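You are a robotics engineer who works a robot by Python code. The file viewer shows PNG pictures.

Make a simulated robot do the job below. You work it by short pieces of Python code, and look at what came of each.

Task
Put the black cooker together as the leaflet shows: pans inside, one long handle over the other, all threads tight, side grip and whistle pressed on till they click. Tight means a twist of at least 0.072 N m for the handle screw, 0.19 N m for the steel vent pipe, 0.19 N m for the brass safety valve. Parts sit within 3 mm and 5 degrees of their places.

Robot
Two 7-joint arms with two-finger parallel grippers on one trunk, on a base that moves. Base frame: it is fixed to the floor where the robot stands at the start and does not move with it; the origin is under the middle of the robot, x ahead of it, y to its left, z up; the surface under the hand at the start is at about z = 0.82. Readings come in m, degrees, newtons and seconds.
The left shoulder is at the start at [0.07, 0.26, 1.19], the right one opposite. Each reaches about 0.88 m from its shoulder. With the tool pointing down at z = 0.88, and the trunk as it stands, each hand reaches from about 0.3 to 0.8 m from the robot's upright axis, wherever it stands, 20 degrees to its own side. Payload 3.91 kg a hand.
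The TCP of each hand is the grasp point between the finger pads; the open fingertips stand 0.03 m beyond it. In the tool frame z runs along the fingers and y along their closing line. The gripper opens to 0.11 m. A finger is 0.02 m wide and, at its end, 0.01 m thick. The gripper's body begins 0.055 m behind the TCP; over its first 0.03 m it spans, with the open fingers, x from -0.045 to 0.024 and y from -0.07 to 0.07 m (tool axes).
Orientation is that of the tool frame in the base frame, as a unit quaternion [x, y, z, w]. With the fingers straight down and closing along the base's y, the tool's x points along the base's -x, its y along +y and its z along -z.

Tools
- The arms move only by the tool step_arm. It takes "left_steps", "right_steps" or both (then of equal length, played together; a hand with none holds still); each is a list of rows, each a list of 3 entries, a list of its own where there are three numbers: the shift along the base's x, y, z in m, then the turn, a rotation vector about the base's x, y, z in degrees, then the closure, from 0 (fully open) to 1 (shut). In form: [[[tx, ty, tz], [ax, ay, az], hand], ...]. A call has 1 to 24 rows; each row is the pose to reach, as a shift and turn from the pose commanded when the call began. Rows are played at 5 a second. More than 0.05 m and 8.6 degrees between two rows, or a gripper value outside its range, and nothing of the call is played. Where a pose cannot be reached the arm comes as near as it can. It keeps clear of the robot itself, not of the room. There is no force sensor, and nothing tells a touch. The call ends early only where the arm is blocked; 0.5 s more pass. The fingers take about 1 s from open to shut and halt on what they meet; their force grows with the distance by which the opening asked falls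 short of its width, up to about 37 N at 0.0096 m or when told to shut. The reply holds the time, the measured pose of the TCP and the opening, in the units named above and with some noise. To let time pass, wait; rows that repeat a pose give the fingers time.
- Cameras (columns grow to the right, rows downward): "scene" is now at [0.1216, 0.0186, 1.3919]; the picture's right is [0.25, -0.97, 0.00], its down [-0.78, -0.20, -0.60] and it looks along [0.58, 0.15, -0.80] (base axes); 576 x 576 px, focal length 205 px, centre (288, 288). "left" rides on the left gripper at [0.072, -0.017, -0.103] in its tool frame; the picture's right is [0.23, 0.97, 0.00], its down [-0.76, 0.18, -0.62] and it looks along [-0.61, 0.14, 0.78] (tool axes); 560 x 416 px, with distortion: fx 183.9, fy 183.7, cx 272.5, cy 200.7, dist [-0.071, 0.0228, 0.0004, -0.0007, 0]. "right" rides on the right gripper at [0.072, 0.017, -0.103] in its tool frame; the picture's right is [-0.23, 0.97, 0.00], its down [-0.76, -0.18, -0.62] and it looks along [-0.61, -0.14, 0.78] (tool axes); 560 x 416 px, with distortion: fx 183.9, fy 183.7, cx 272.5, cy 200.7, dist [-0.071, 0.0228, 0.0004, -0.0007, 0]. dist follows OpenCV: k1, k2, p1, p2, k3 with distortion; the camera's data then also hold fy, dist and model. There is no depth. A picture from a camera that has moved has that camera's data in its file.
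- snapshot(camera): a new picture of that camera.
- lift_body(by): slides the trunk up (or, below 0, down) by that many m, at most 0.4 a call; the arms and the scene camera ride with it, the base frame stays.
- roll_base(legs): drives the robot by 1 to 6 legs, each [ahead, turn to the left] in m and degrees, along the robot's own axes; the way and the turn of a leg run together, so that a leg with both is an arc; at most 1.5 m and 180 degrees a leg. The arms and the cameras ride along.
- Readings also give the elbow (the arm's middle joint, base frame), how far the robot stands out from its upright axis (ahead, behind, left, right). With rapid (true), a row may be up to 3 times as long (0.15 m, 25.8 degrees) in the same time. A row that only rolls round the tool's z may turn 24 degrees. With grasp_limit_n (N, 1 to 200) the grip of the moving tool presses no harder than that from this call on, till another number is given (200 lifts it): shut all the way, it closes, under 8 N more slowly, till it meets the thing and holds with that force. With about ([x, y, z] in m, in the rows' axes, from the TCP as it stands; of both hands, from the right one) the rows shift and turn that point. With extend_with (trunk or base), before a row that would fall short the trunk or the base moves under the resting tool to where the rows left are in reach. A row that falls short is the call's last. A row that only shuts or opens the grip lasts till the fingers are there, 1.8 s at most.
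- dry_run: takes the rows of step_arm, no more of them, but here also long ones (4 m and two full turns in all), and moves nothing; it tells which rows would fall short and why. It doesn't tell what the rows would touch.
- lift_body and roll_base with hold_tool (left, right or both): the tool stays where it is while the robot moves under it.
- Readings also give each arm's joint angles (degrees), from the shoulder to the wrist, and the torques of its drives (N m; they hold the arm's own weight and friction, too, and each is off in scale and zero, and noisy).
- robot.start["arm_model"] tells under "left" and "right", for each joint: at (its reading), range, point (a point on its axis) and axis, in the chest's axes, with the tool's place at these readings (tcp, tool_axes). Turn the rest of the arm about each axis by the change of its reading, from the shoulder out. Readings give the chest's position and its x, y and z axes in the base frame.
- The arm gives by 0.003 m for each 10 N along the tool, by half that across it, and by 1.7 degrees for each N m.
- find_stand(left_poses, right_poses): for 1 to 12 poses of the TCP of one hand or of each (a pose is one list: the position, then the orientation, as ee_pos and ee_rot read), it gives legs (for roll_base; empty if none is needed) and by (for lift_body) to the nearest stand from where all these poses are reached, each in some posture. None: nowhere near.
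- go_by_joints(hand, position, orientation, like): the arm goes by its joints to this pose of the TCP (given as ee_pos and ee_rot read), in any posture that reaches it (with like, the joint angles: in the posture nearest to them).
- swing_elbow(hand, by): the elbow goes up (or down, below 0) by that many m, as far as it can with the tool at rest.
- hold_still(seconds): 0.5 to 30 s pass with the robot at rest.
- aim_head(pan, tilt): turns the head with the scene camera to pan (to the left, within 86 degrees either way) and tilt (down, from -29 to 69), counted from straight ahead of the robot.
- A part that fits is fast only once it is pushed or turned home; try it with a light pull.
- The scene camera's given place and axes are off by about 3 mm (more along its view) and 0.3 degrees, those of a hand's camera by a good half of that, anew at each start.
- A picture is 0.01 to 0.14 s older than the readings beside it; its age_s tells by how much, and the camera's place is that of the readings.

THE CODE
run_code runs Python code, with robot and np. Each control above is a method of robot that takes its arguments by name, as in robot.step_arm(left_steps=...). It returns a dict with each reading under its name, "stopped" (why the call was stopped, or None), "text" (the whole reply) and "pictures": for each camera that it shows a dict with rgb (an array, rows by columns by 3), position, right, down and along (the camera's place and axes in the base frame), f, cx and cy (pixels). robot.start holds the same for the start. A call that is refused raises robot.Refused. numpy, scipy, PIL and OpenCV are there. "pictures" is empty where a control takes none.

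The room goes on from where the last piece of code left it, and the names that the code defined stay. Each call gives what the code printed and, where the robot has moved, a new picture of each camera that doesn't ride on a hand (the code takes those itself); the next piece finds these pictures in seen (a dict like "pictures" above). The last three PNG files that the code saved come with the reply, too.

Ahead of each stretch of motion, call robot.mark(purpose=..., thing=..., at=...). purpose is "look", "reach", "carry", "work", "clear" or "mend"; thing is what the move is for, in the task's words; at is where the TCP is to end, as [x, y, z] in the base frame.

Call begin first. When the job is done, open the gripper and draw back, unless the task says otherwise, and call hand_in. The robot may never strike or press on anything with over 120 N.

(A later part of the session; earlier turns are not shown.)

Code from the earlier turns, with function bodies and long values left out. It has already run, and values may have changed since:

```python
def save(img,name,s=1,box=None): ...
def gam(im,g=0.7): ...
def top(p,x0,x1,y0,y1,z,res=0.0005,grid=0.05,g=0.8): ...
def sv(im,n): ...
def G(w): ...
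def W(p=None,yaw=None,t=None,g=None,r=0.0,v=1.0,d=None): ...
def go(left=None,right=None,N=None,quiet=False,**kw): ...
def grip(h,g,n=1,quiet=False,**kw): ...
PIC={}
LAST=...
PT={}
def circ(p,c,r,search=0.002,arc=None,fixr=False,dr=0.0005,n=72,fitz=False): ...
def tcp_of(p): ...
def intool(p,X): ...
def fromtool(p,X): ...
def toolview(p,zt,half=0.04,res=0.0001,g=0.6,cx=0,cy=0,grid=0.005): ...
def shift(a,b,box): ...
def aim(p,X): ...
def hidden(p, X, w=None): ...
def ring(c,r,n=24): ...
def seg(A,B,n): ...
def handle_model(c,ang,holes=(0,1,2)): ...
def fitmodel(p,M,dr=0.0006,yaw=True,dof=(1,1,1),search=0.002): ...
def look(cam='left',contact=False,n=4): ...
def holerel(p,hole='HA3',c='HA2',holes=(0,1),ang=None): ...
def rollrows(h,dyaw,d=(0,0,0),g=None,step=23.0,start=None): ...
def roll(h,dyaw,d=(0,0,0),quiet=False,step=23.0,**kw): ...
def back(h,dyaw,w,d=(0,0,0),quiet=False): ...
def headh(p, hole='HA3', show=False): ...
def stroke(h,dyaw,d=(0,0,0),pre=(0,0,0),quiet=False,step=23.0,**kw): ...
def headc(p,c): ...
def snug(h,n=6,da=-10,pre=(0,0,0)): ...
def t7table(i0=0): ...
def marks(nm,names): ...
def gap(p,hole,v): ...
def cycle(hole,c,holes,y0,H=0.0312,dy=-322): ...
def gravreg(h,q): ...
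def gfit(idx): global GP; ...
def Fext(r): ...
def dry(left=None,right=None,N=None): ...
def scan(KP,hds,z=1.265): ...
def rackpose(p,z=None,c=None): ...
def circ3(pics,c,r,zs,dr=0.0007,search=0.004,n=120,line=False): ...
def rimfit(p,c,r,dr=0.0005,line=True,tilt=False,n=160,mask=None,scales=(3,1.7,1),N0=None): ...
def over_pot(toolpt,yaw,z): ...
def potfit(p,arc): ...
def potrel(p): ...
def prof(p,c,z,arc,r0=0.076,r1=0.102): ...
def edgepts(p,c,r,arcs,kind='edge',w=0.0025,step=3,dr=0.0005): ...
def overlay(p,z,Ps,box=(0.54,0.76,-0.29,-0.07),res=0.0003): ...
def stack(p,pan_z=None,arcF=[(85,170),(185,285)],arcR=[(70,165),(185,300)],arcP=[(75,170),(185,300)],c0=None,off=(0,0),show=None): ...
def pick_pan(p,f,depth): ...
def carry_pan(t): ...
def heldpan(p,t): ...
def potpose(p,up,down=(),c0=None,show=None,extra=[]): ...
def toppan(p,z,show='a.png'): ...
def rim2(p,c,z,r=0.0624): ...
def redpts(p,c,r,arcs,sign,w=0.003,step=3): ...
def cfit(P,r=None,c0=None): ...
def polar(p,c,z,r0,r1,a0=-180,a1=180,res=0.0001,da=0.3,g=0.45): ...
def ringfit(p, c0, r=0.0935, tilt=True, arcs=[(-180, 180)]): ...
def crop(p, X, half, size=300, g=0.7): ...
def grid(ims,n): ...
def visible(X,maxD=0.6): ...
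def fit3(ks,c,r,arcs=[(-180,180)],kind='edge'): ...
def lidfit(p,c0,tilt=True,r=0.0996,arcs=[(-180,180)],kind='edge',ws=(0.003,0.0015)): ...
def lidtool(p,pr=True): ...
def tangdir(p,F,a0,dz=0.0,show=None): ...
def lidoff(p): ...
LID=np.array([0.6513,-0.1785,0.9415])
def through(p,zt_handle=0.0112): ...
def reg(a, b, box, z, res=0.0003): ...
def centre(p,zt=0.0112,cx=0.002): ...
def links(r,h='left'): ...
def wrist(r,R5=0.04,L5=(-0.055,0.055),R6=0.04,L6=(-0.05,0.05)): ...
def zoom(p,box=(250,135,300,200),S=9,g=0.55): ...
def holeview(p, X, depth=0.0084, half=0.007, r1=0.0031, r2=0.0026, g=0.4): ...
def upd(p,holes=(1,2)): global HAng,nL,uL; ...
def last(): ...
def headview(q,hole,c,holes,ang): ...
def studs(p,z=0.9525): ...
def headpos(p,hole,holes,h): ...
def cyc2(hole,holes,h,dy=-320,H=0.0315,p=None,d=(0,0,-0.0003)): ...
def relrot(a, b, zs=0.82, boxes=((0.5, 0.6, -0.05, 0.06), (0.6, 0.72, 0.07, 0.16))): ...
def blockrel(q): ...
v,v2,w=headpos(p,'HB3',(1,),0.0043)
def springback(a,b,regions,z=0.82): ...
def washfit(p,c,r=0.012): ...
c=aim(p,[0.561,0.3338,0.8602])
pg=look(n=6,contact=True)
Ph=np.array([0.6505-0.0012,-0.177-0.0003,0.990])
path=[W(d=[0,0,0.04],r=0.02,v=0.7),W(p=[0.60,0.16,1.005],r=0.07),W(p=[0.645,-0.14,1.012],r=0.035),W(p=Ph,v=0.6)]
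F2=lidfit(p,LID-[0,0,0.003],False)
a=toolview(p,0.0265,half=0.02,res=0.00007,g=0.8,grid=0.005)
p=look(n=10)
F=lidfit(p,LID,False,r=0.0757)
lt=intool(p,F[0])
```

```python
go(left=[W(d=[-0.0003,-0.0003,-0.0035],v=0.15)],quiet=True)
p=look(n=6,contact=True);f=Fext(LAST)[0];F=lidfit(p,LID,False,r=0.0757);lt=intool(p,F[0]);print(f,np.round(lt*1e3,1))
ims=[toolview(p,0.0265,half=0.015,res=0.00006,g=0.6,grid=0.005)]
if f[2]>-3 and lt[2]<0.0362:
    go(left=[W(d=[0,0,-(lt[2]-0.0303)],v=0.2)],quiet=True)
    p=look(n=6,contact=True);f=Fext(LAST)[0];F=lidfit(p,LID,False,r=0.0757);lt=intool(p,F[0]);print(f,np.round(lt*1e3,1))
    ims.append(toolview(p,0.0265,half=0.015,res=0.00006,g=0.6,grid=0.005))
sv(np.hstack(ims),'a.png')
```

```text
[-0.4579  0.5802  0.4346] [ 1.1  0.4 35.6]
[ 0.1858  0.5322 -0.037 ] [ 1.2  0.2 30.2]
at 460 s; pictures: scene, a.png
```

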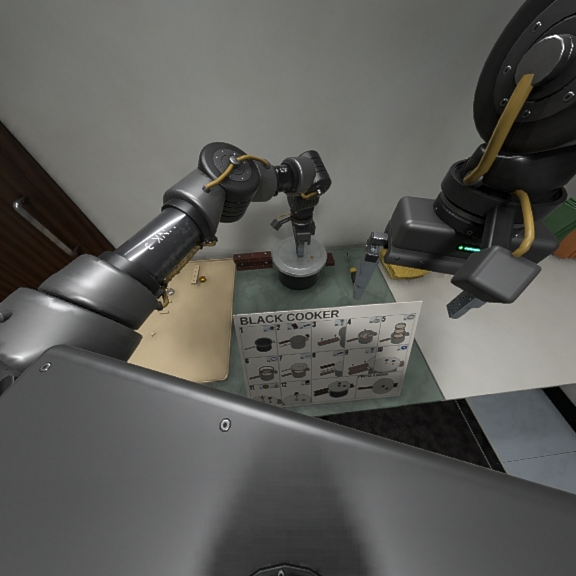

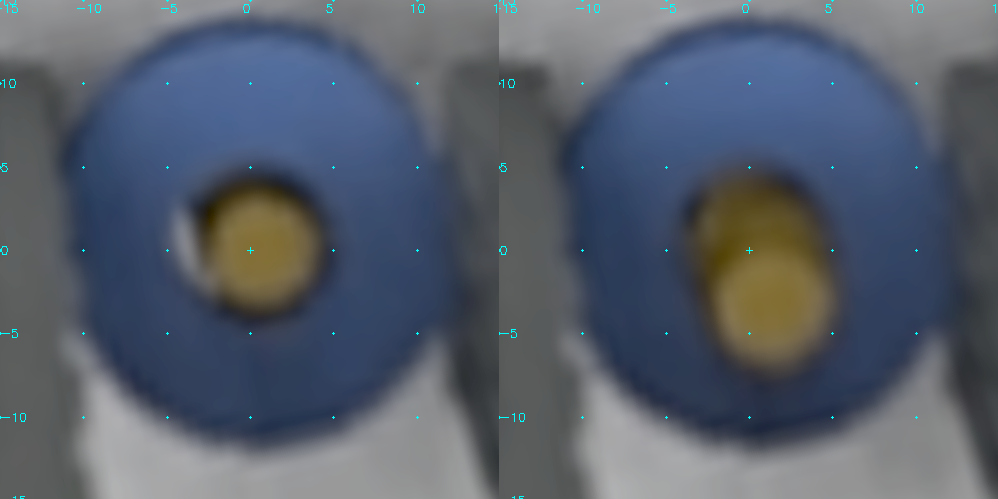

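```python
robot.mark(purpose='clear',thing='blue washer',at=[0.650,-0.178,1.0])
grip('left',G(0.034),quiet=True)
go(left=[W(d=[0,0,0.022])],quiet=True)
p=look(n=8);F=lidfit(p,LID,False,r=0.0757);print(F)
Xw=circ(p,F[0]+[0,0,0.0027],0.012,search=0.003);print('washer',Xw,'off',np.round((Xw[0]-F[0])*1e3,1))
a=toolview(p,intool(p,F[0])[2]-0.0027,half=0.02,res=0.00007,g=0.7)
assert np.linalg.norm((Xw[0]-F[0])[:2])<0.002
robot.mark(purpose='reach',thing='blue washer',at=[0.7195,0.3428,0.8553])
path=[W(p=[0.652,-0.12,1.015],r=0.03),W(p=[0.69,0.16,1.0],yaw=-55,g=G(0.038),r=0.07),W(p=[0.7185,0.3425,0.925],yaw=-39,r=0.03),W(p=[0.7185,0.3425,0.876],v=0.7)]
assert dry(left=path)
go(left=path)
p=look(n=10);print(p['name'],tcp_of(p));save(gam(p['rgb'],0.7),'a.png',2)
sv(np.hstack([a,toolview(p,tcp_of(p)[2]-0.8277,half=0.02,res=0.00007,g=0.7)]),'b.png')
for z in (0.8265,0.8277,0.829): print(circ(p,[*PT['w2'][:2],z],0.012,search=0.003),circ(p,[*PT['w2'][:2],z],0.0045,search=0.003))
print(circ(PIC['L149'],[0.561,0.3335,0.8335],0.012,search=0.002))
```

```text
(array([ 0.6497, -0.1782,  0.9424]), array([0., 0.]), 'mad 0.05 n 67')
washer (array([ 0.6493, -0.1773,  0.9451]), np.float64(0.012124305860955142), np.float64(4.027141516562509)) off [-0.3  0.8  2.7]
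15 rows: every row is in reach
left p [0.7193 0.3438 0.8747] err mm [ 0.8  1.3 -1.3] yaw -39.0 (-0.01) tilt [ 0.1 -0.4] open 0.038 
   q [89.9, 57.7, -122.8, 62.1, -60.0, 14.3, 84.3] tq [17.42, -1.01, 4.85, -1.1, 0.04, -0.01, 0.27] elb [0.5067, 0.3882, 1.2442]
   t 465.0 chest [-0.0003, -0.0001, 1.2609] stopped None
L157 [0.7193 0.3435 0.8747]
(array([0.7198, 0.3431, 0.8265]), np.float64(0.01238960153775166), np.float64(2.693782979078524)) (array([0.7208, 0.3427, 0.8265]), np.float64(0.004648658382489141), np.float64(2.315891305764757))
(array([0.7193, 0.3433, 0.8277]), np.float64(0.012288190948384927), np.float64(2.7022258040336378)) (array([0.7202, 0.343 , 0.8277]), np.float64(0.00460977671345131), np.float64(2.3230860078030897))
(array([0.7187, 0.3436, 0.829 ]), np.float64(0.0121863175776442), np.float64(2.711460049656941)) (array([0.7196, 0.3433, 0.829 ]), np.float64(0.004576661684011888), np.float64(2.3309472526394193))
(array([0.5609, 0.3337, 0.8335]), np.float64(0.01207389114989211), np.float64(2.8079159351378387))
at 465 s; pictures: scene, a.png, b.png
```

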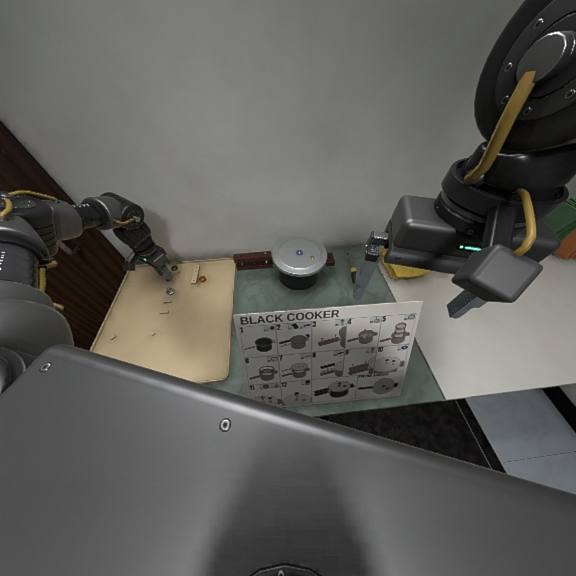

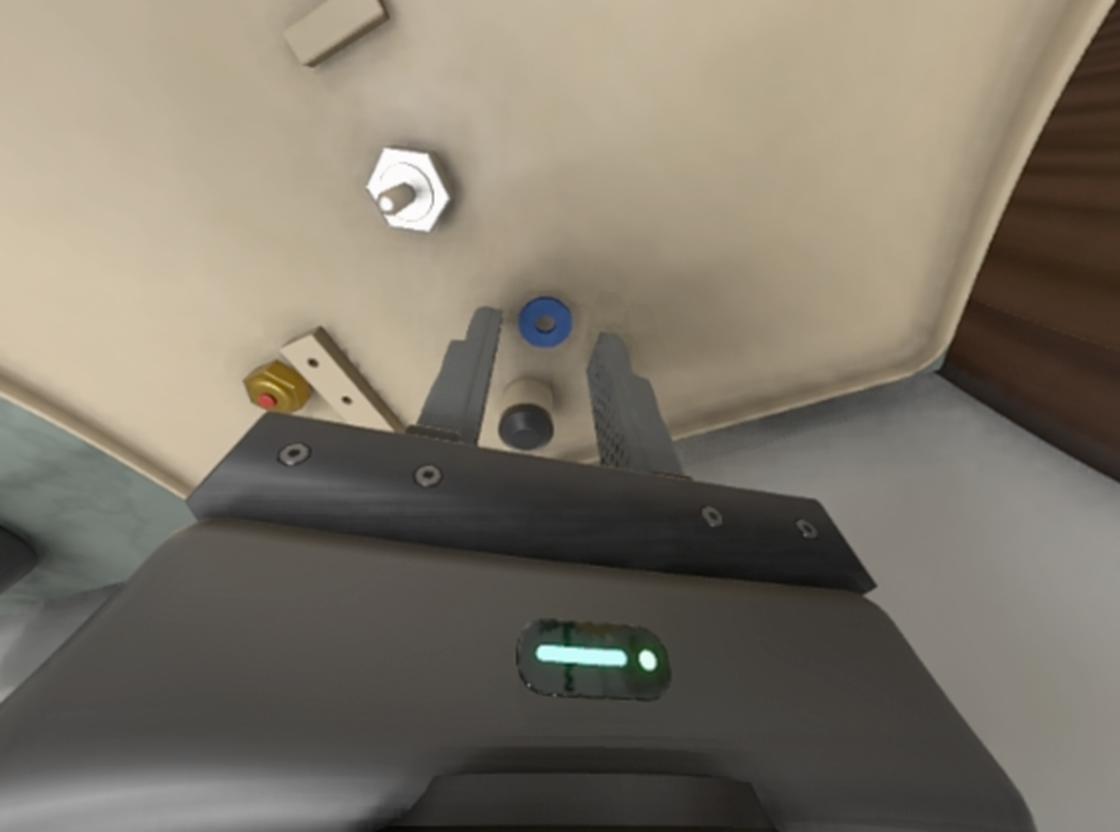

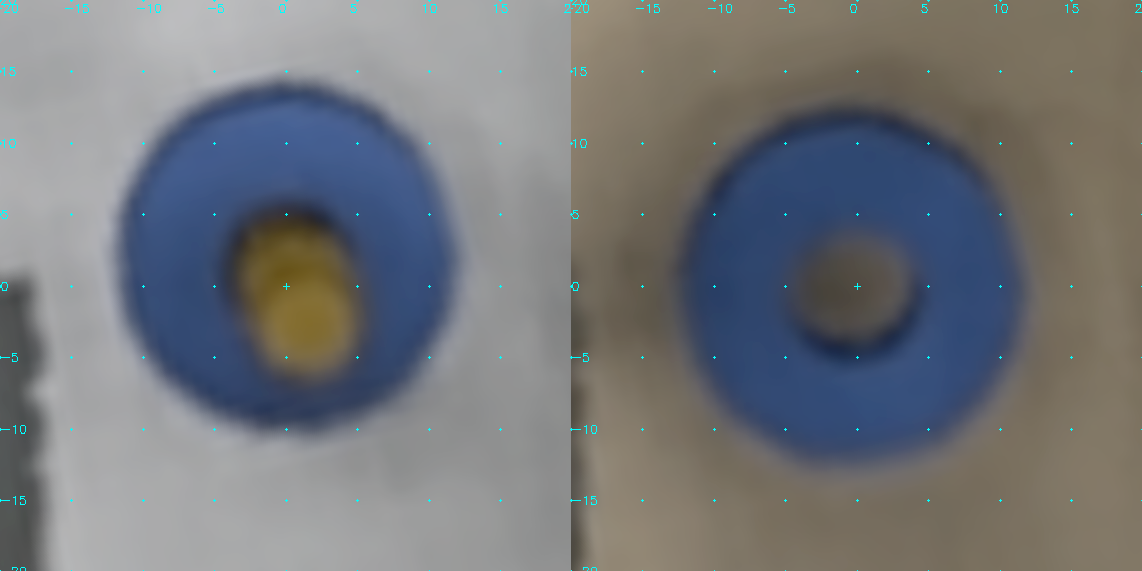

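```python
dd=fromtool(p,[-0.0005,-0.0002,0])-tcp_of(p)
go(left=[W(d=[dd[0],dd[1],-0.0200],v=0.45,g=G(0.031))],quiet=True);f=Fext(LAST)[0];print(f,LAST['left_ee_pos'])
if f[2]>-1.2:
    go(left=[W(d=[0,0,-0.0008],v=0.2)],quiet=True);f=Fext(LAST)[0];print(f,LAST['left_ee_pos'])
grip('left',1.0);print(Fext(LAST))
pg=look(n=6,contact=True);print(pg['name'],tcp_of(pg))
sv(toolview(pg,0.0273,half=0.02,res=0.00007,g=0.6),'a.png')
```

```text
[-0.2025  0.462   1.0789] [0.72, 0.3432, 0.8552]
[ 0.8881  0.0037 -3.4192] [0.72, 0.3432, 0.8551]
left p [0.7202 0.3429 0.855 ] err mm [ 1.4  0.9 -0.2] yaw -39.2 (-0.15) tilt [ 0.07 -0.15] open 0.0212 
   q [86.6, 56.4, -122.3, 59.6, -57.7, 15.2, 84.1] tq [16.48, -0.54, 3.94, -2.21, 0.41, -0.36, 0.24] elb [0.5076, 0.3824, 1.2301]
   t 467.1 chest [-0.0008, -0.0006, 1.2609] stopped None
(array([ 2.3243,  0.9617, -3.0969]), np.float64(0.004380109691861089))
L158 [0.72   0.3425 0.8549]
at 467 s; pictures: scene, a.png
```

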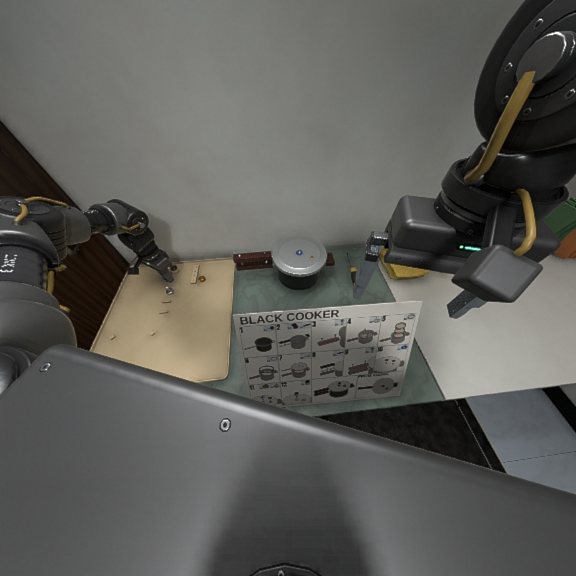

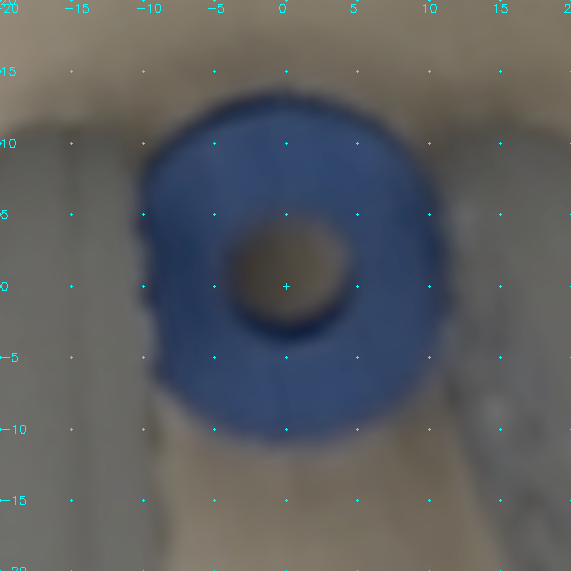

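```python
a,b,an=studs(PIC['L131']);print(a,b,an)
ang=np.radians(85.3+138.7);SO=np.array([0.6503,-0.178,0.9415])+[0.0531*np.cos(ang),0.0531*np.sin(ang),0];print(SO)
robot.mark(purpose='carry',thing='blue washer',at=[float(SO[0]),float(SO[1]),0.972])
go(left=[W(d=[0,0,0.02],v=0.5)],quiet=True)
p=look(n=4);print(LAST['left_opening'],shift(pg,p,(266,163,281,179)))
w=circ(p,fromtool(p,[0.0007,0.0002,0.0273]),0.0046,search=0.002,dr=0.0004);print(np.round(intool(p,w[0])*1e3,1),w[1:])
a=toolview(p,0.0273,half=0.02,res=0.00007,g=0.6)
assert LAST['left_opening']>0.0195
Ph=np.array([SO[0]-0.0010,SO[1]+0.0003,0.986])
path=[W(d=[-0.005,-0.01,0.05],r=0.03),W(p=[0.655,0.14,1.005],r=0.07),W(p=[Ph[0]+0.004,Ph[1]+0.035,1.01],r=0.03),W(p=Ph,v=0.6)]
assert dry(left=path)
go(left=path)
p=look(n=10);print(p['name'],tcp_of(p));save(gam(p['rgb'],0.8),'a.png',2)
sv(np.hstack([a,toolview(p,0.0273,half=0.02,res=0.00007,g=0.7)]),'b.png')
F=lidfit(p,LID,False,r=0.0757);print(F,np.round(intool(p,F[0])*1e3,1))
```

```text
[ 0.6481 -0.1714  0.9525] [ 0.6124 -0.2059  0.9525] 85.33865568999491
[ 0.6121 -0.2149  0.9415]
Traceback (most recent call last):
  File "code173", line 5, in <module>
    p=look(n=4);print(LAST['left_opening'],shift(pg,p,(266,163,281,179)))
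                                           ~~~~~^^^^^^^^^^^^^^^^^^^^^^^^
  File "code34", line 6, in shift
    M=np.eye(2,3,dtype=np.float32);cc,M=cv2.findTransformECC(A,B,M,cv2.MOTION_TRANSLATION,(3,100,1e-6),None,1);return np.round(M[:,2],2)
                                        ~~~~~~~~~~~~~~~~~~~~^^^^^^^^^^^^^^^^^^^^^^^^^^^^^^^^^^^^^^^^^^^^^^^^^^
cv2.error: OpenCV(4.12.0) /io/opencv/modules/video/src/ecc.cpp:589: error: (-7:Iterations do not converge) The algorithm stopped before its convergence. The correlation is going to be minimized. Images may be uncorrelated or non-overlapped in function 'findTransformECC'
at 468 s; pictures: scene
```

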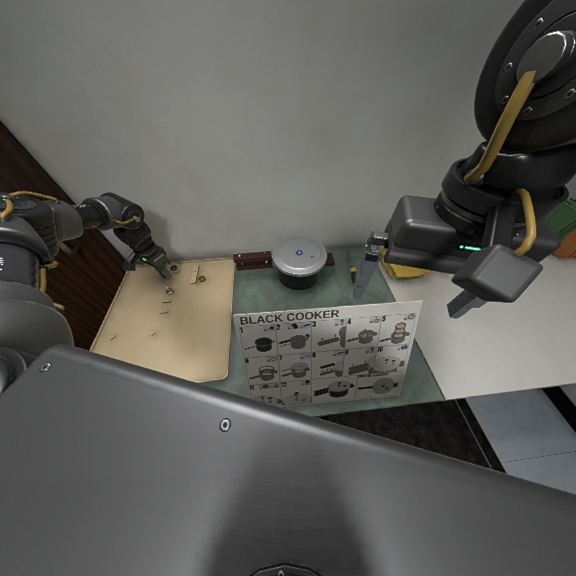

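```python
print(LAST['left_opening'])
p=look(n=8)
sv(np.hstack([toolview(q,0.0273,half=0.02,res=0.00007,g=0.6) for q in (pg,p)]),'b.png');save(gam(p['rgb'],0.7),'a.png',2)
```

```text
0.0212
at 468 s; pictures: b.png, a.png
```

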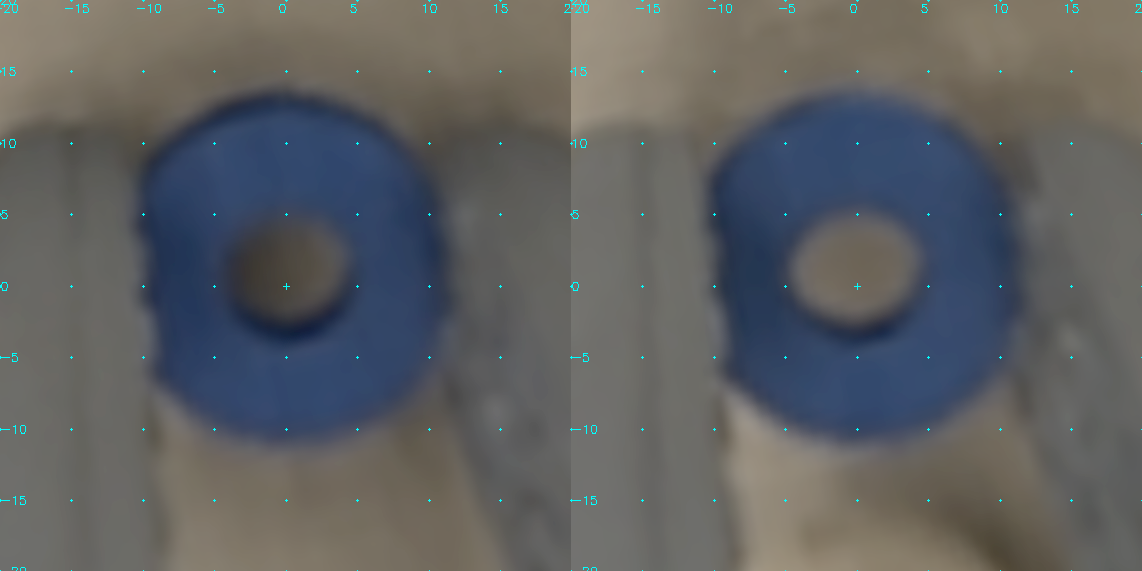

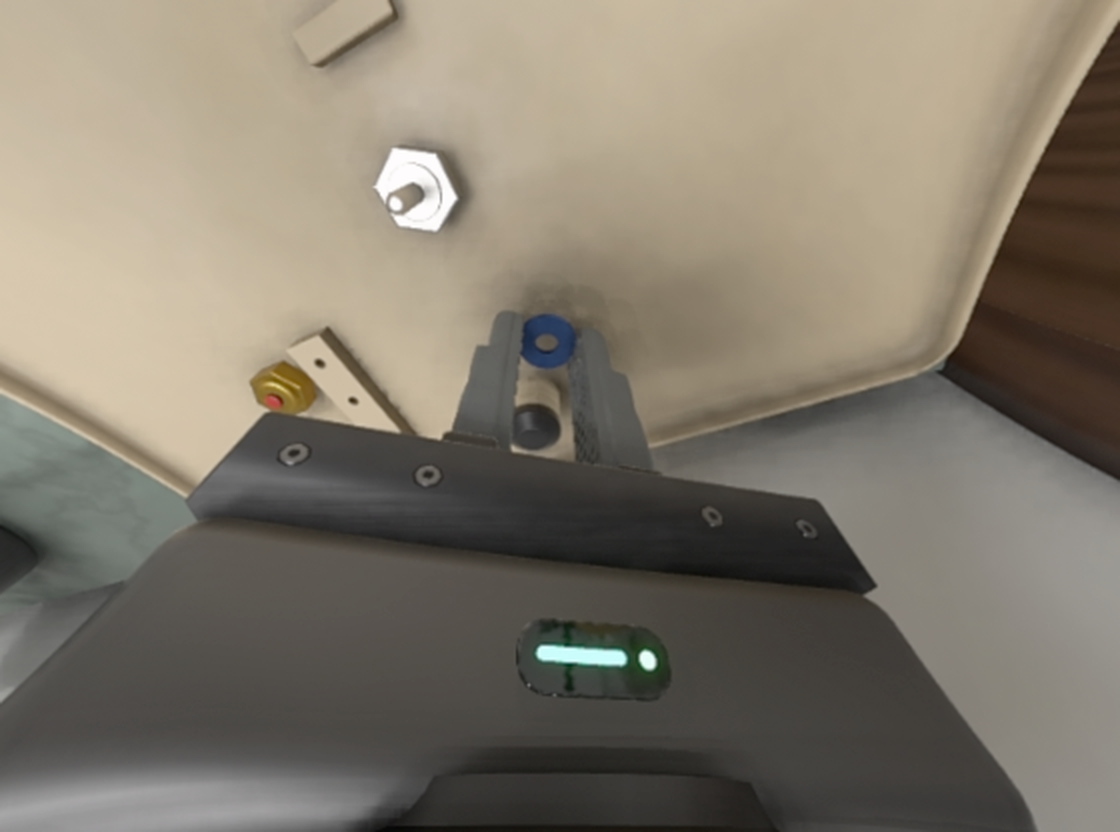

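```python
Ph=np.array([SO[0]-0.0005,SO[1]+0.0003,0.9862])
path=[W(d=[-0.005,-0.01,0.05],r=0.03),W(p=[0.655,0.14,1.005],r=0.07),W(p=[Ph[0]+0.004,Ph[1]+0.035,1.01],r=0.03),W(p=Ph,v=0.6)]
assert dry(left=path)
go(left=path)
p=look(n=10);print(p['name'],tcp_of(p));save(gam(p['rgb'],0.8),'a.png',2)
sv(toolview(p,0.030,half=0.014,res=0.00004,g=0.7,grid=0.002),'b.png')
F=lidfit(p,LID,False,r=0.0757);print(F,np.round(intool(p,F[0])*1e3,1));F2=lidfit(p,LID-[0,0,0.003],False);print(F2,np.round(intool(p,F2[0])*1e3,1))
```

```text
16 rows: every row is in reach
left p [ 0.6121 -0.2122  0.9854] err mm [ 0.5  2.4 -0.8] yaw -39.0 (-0.01) tilt [ 0.21 -0.44] open 0.0212 
   q [97.8, -5.9, -119.5, 47.7, -72.0, 25.5, 131.6] tq [23.76, -0.92, 3.03, -2.72, 0.11, 0.19, 0.13] elb [0.4833, -0.011, 1.2958]
   t 471.7 chest [0.0014, -0.0002, 1.2617] stopped None
L161 [ 0.6123 -0.2126  0.9857]
(array([ 0.6513, -0.1762,  0.9396]), array([0., 0.]), 'mad 0.08 n 38') [-7.3 52.5 46.5]
(array([ 0.6507, -0.1778,  0.94  ]), array([0., 0.]), 'mad 0.21 n 68') [-7.8 50.9 46.1]
at 472 s; pictures: scene, a.png, b.png
```

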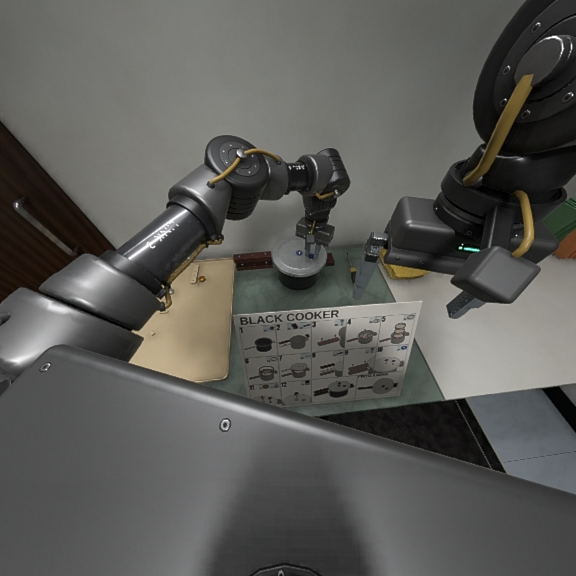

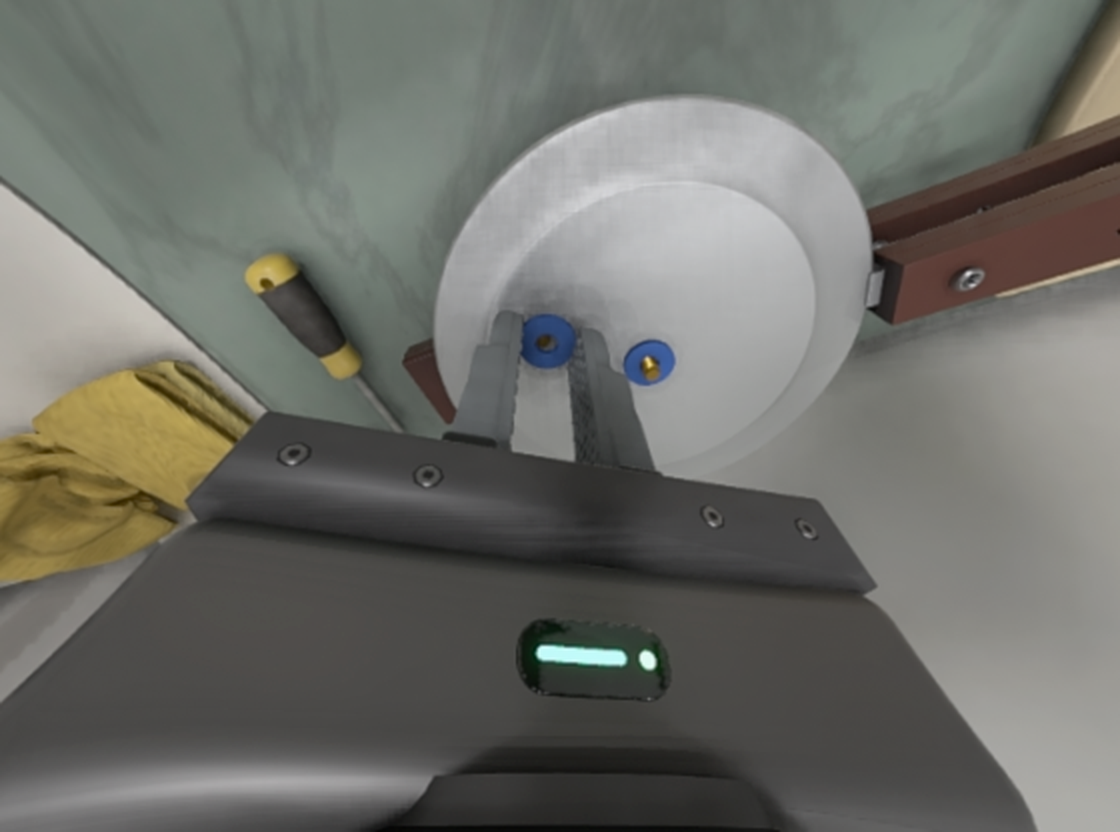

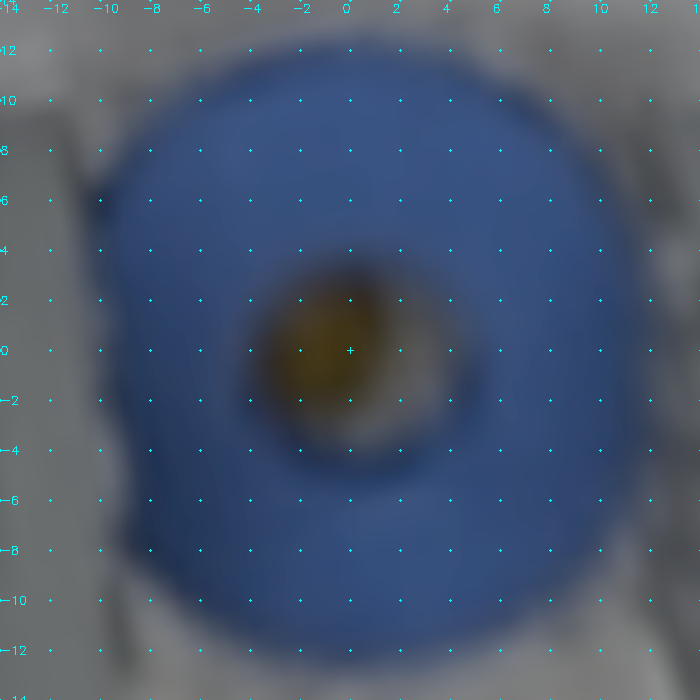

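```python
def dtool(p,x,y): 
    d=fromtool(p,[x,y,0])-tcp_of(p);d[2]=0;return d
go(left=[W(d=dtool(p,-0.0021,-0.0017)+[0,0,-0.0025],v=0.2)],quiet=True)
p=look(n=10);print(p['name'],tcp_of(p),Fext(LAST))
sv(toolview(p,0.030,half=0.008,res=0.000025,g=0.5,grid=0.002),'b.png')
F=lidfit(p,LID,False,r=0.0757);print(F,np.round(intool(p,F[0])*1e3,1));F2=lidfit(p,LID-[0,0,0.003],False);print(F2,np.round(intool(p,F2[0])*1e3,1))
```

```text
L162 [ 0.6133 -0.2163  0.9833] (array([ 0.232 , -0.1488,  1.2479]), np.float64(0.04453521165827709))
(array([ 0.6517, -0.1774,  0.9408]), array([0., 0.]), 'mad 0.10 n 41') [-5.  54.2 42.8]
(array([ 0.6511, -0.1789,  0.941 ]), array([0., 0.]), 'mad 0.20 n 66') [-5.6 52.7 42.5]
at 472 s; pictures: scene, b.png
```

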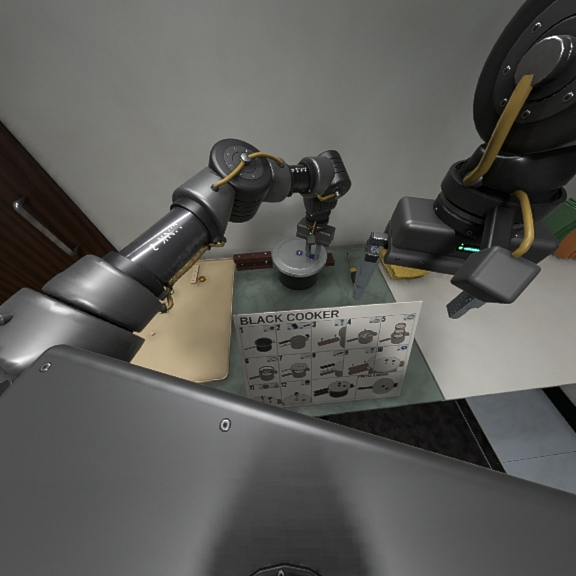

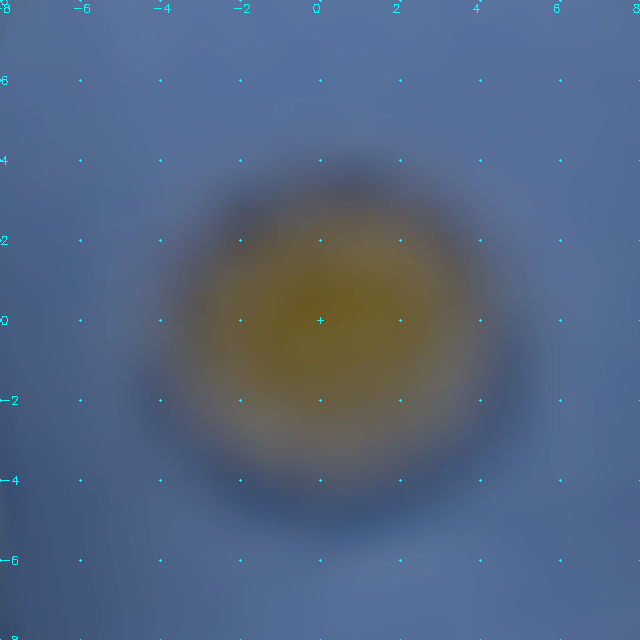

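```python
go(left=[W(d=[0,0,-0.004],v=0.15)],quiet=True);f=Fext(LAST)[0];print(f,LAST['left_ee_pos'])
assert f[2]>-3
go(left=[W(d=[0,0,-0.0062],v=0.2)],quiet=True);f=Fext(LAST)[0];print(f,LAST['left_ee_pos'])
p=look(n=6,contact=True);F2=lidfit(p,LID-[0,0,0.003],False);print(np.round(intool(p,F2[0])*1e3,1))
a=toolview(p,0.0273,half=0.02,res=0.00007,g=0.7)
assert intool(p,F2[0])[2]<0.0345
robot.mark(purpose='clear',thing='blue washer',at=[0.612,-0.215,1.0])
grip('left',G(0.034),quiet=True)
go(left=[W(d=[0,0,0.024])],quiet=True)
p=look(n=8);print(p['name']);save(gam(p['rgb'],0.8),'a.png',2)
sv(np.hstack([a,toolview(p,tcp_of(p)[2]-0.9447,half=0.02,res=0.00007,g=0.7)]),'b.png')
sv(grid([crop(PIC[k],[0.651,0.322,0.84],0.03,400) for k in ('L149','L157','L116','L134')]+[crop(PIC[k],[0.6905,0.2065,0.835],0.03,400) for k in ('L95','L157','L136','L107')]+[crop(PIC[k],[0.751,0.317,0.84],0.03,400) for k in ('L149','L157','L116','L134')],4),'c.png')
```

```text
[ 0.1345  0.5322 -0.2696] [0.6137, -0.2159, 0.9794]
[ 0.263  -0.0605 -0.1141] [0.6126, -0.2165, 0.9725]
[-4.8 52.5 32.8]
L164
at 475 s; pictures: scene, a.png, b.png, c.png
```

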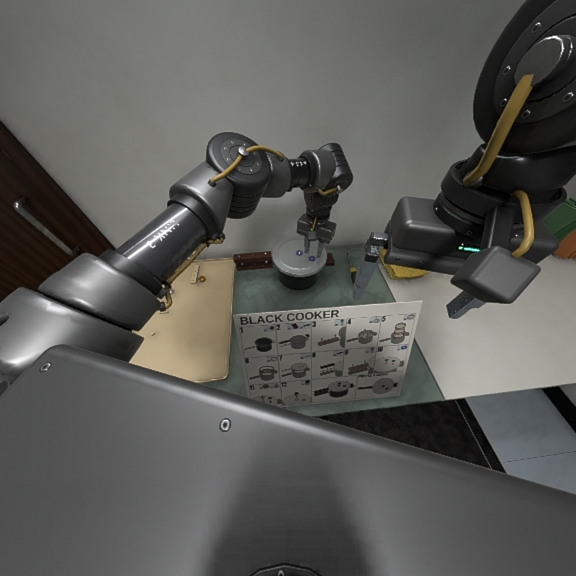

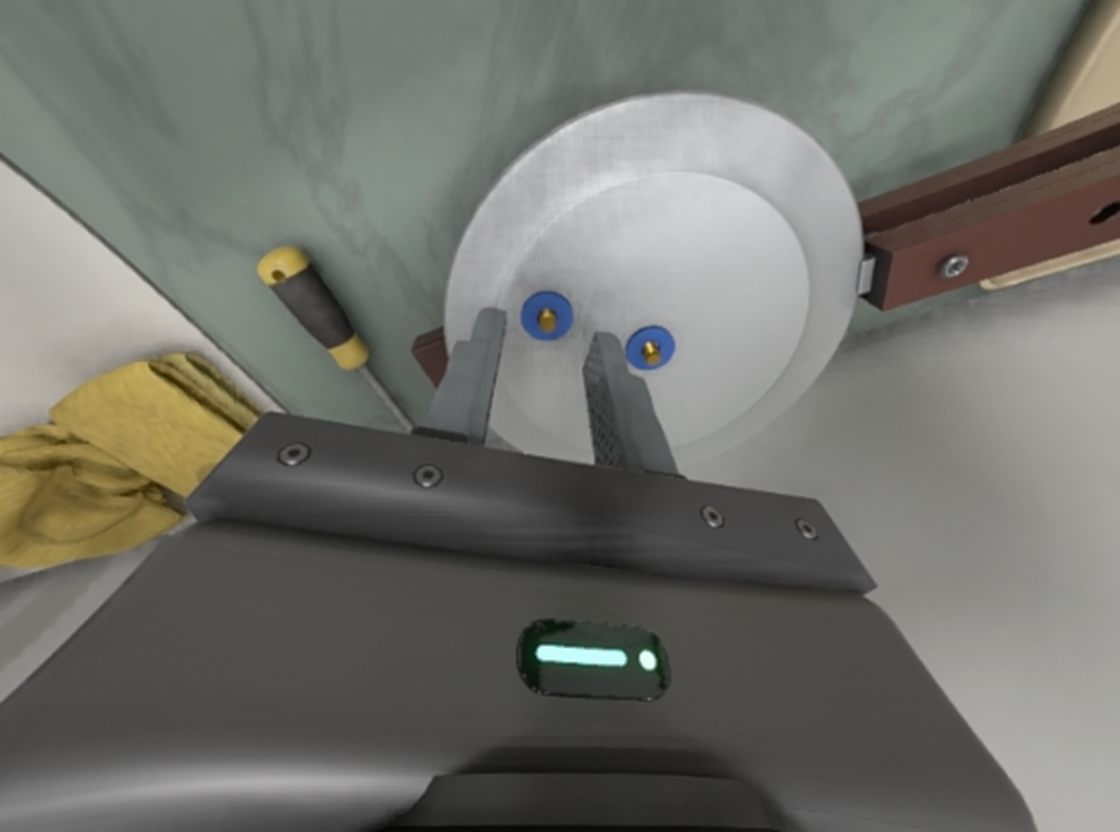

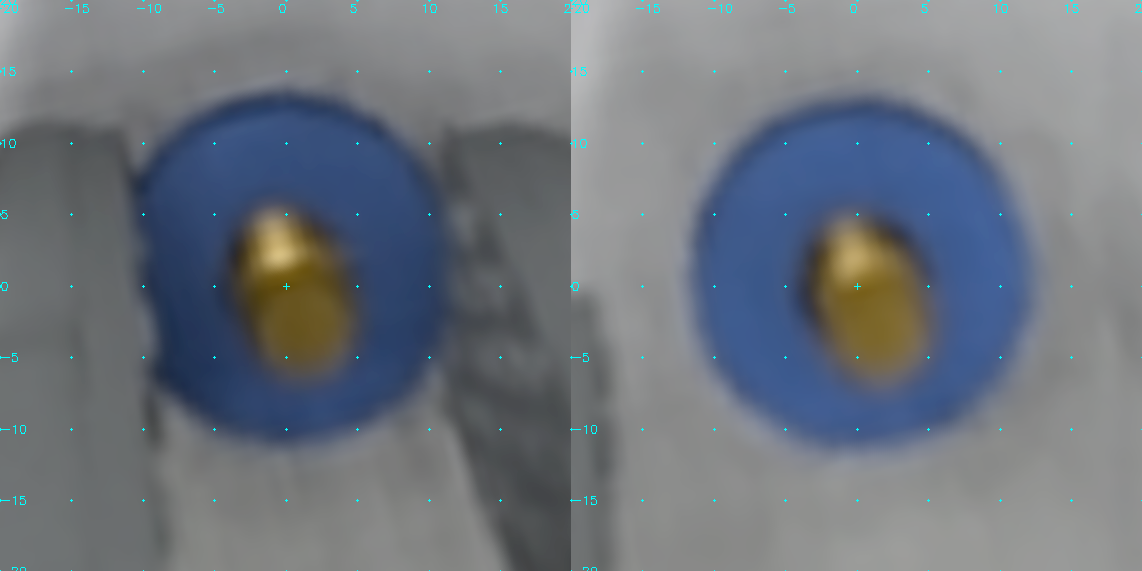

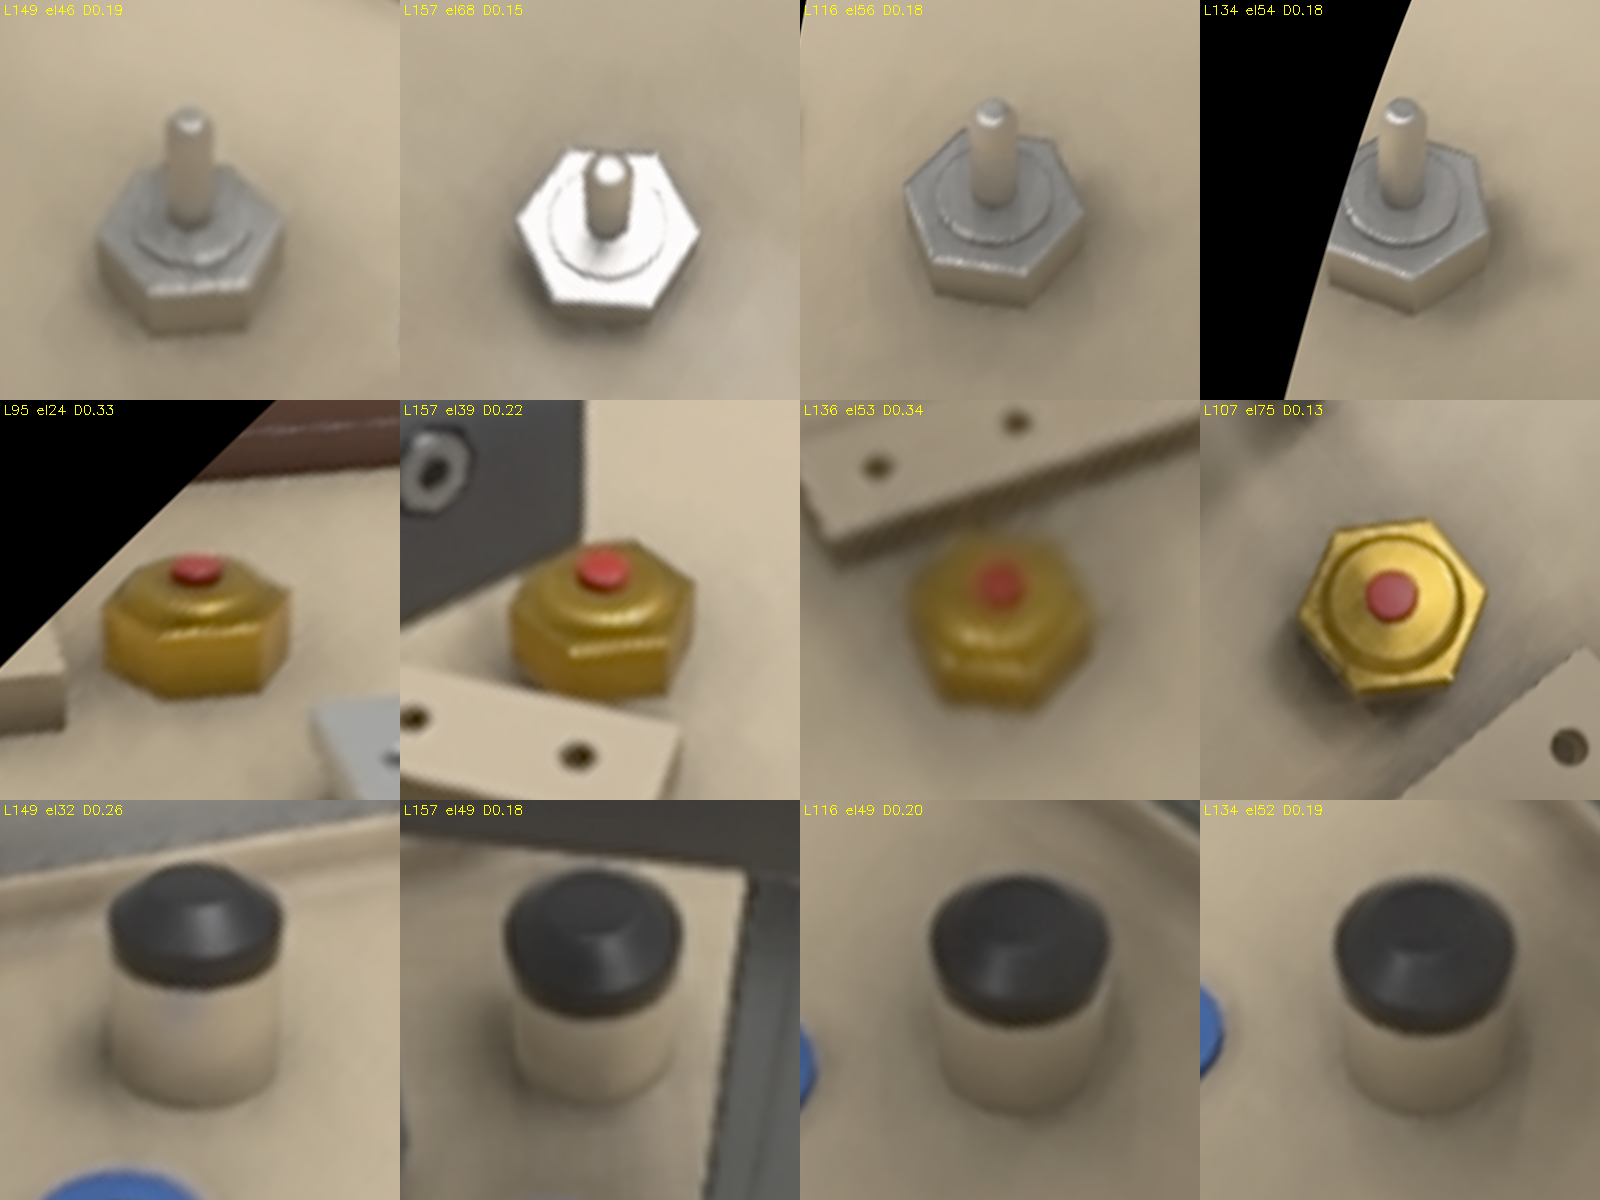

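```python
robot.mark(purpose='reach',thing='brass safety valve',at=[0.6905,0.2065,0.857])
path=[W(p=[0.62,-0.15,1.012],r=0.03),W(p=[0.67,0.10,1.0],yaw=-85,g=G(0.038),r=0.06),W(p=[0.6895,0.206,0.93],yaw=-94.7,r=0.03),W(p=[0.6895,0.206,0.880],v=0.7)]
assert dry(left=path)
go(left=path)
p=look(n=10);print(p['name'],tcp_of(p));save(gam(p['rgb'],0.7),'a.png',2)
def hexmodel(c,ang,af=0.024,n=10):
    X=[];N=[]
    for k in range(6):
        a=np.radians(ang+60*k);nn=np.array([np.cos(a),np.sin(a),0]);t=np.cross([0,0,1],nn)
        for s in np.linspace(-0.0055,0.0055,n): X.append(np.array(c)+nn*af/2+t*s);N.append(nn)
    return np.array(X),np.array(N)
for k in ('L105','L107',p['name'],'L116','L134'):
    q=PIC[k];c0=np.array([0.691,0.2065,0.836]);d=circ(q,[0.691,0.2065,0.8415],0.0038,search=0.004)
    T,dy,s,n=fitmodel(q,hexmodel([d[0][0],d[0][1],0.836],-4.7),dof=(1,1,0),dr=0.0004);print(k,'dot',np.round(d[0],4),round(d[1],4),'hex',np.round(T([d[0][0],d[0][1],0.836]),4),'ang %.1f'%(-4.7+dy),round(s,2))
sv(toolview(p,tcp_of(p)[2]-0.836,half=0.025,res=0.00007,g=0.7),'b.png')
```

```text
13 rows: every row is in reach
left p [0.6903 0.2079 0.8777] err mm [ 0.8  1.9 -2.3] yaw -94.8 (-0.08) tilt [-0.08 -0.08] open 0.0383 
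   q [93.5, 49.6, -124.2, 78.6, -59.2, 8.1, 50.8] tq [19.41, -2.03, 6.09, -1.45, 0.01, 0.19, 0.21] elb [0.5323, 0.3398, 1.2587]
   t 478.3 chest [0.001, 0.0011, 1.2597] stopped None
L165 [0.6901 0.2077 0.8784]
L105 dot [0.6927 0.2069 0.8415] 0.004 hex [0.6924 0.2067 0.836 ] ang -6.1 3.69
L107 dot [0.6922 0.2065 0.8415] 0.004 hex [0.6918 0.2063 0.836 ] ang -6.2 4.2
L165 dot [0.6915 0.2111 0.8415] 0.0039 hex [0.6917 0.2094 0.836 ] ang -5.2 1.93
L116 dot [0.6898 0.2069 0.8415] 0.0039 hex [0.6899 0.2069 0.836 ] ang -6.1 3.55
L134 dot [0.6905 0.2071 0.8415] 0.0039 hex [0.6904 0.207  0.836 ] ang -6.2 4.72
at 478 s; pictures: scene, a.png, b.png
```

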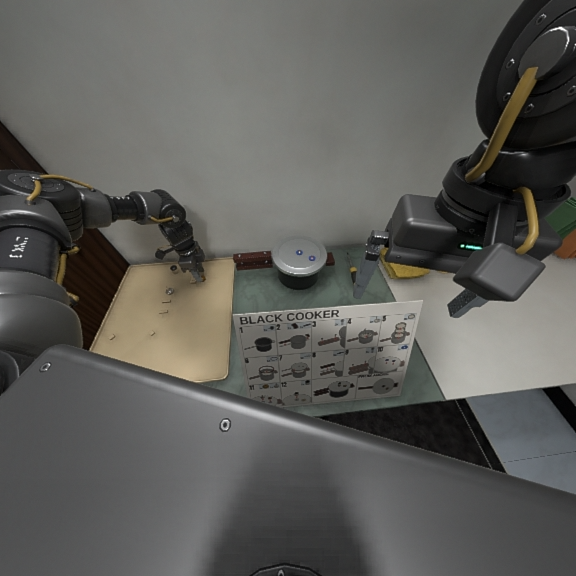

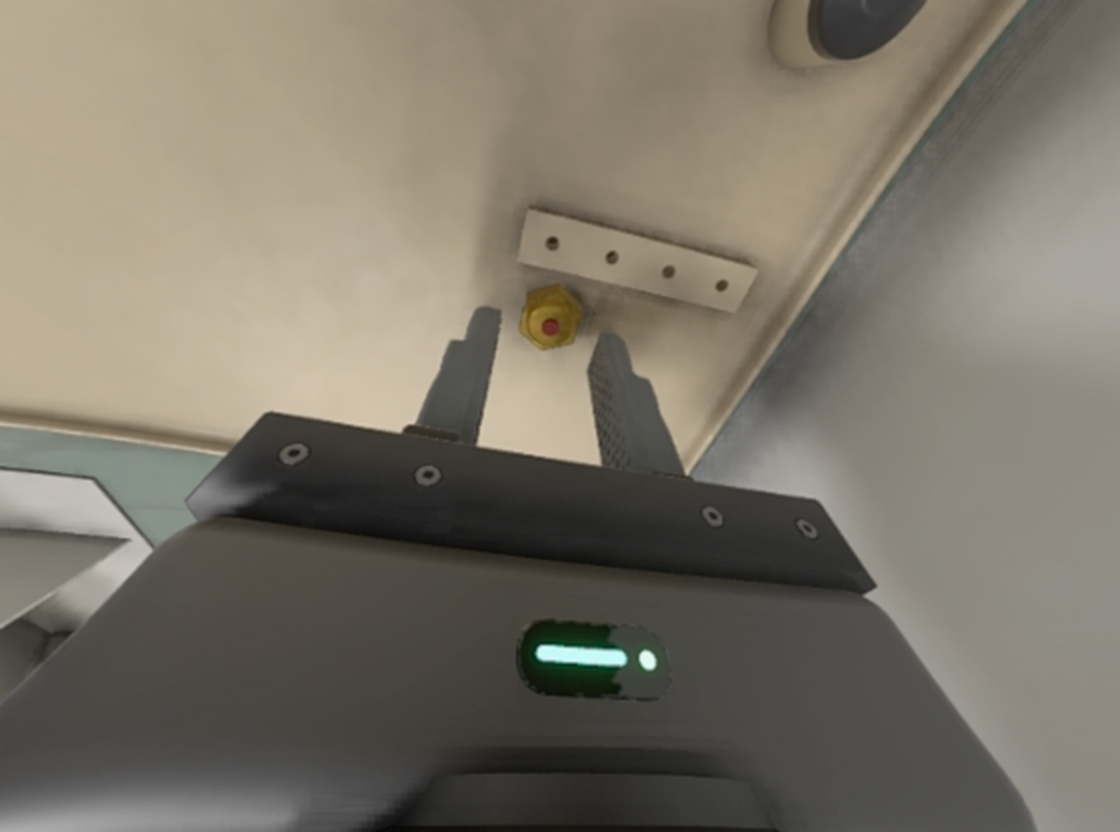

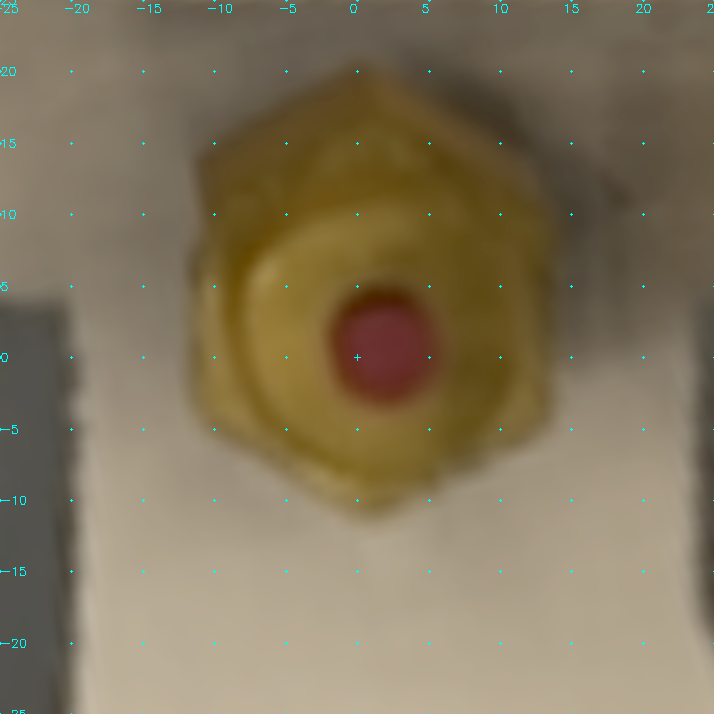

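```python
for k in ('L107','L116','L134','L165'):
    q=PIC[k];print(k,[np.round(circ(q,[x,y,0.836],0.0027,search=0.005)[0][:2],4) for x,y in ((0.6855,0.2395),(0.709,0.2375))],np.round(q['position'],3))
sv(np.hstack([top(PIC[k],0.665,0.725,0.185,0.255,0.836,res=0.00018,grid=0.01,g=0.7) for k in ('L107','L134','L136','L165')]),'a.png')
print(LAST['left_ee_pos'],p['pos0'],p['position'],p['r']['text'][:300])
```

```text
L107 [array([0.6881, 0.239 ]), array([0.7118, 0.237 ])] [0.714 0.231 0.965]
L116 [array([0.6859, 0.2396]), array([0.7096, 0.2375])] [0.66  0.224 0.99 ]
L134 [array([0.6864, 0.2396]), array([0.7101, 0.2376])] [0.684 0.223 0.989]
L165 [array([0.6874, 0.2432]), array([0.7111, 0.2415])] [0.679 0.281 0.981]
[0.6903, 0.2079, 0.8777] [0.6798 0.2818 0.9842] [0.6792 0.2813 0.9811] taken
at 478 s; pictures: a.png
```

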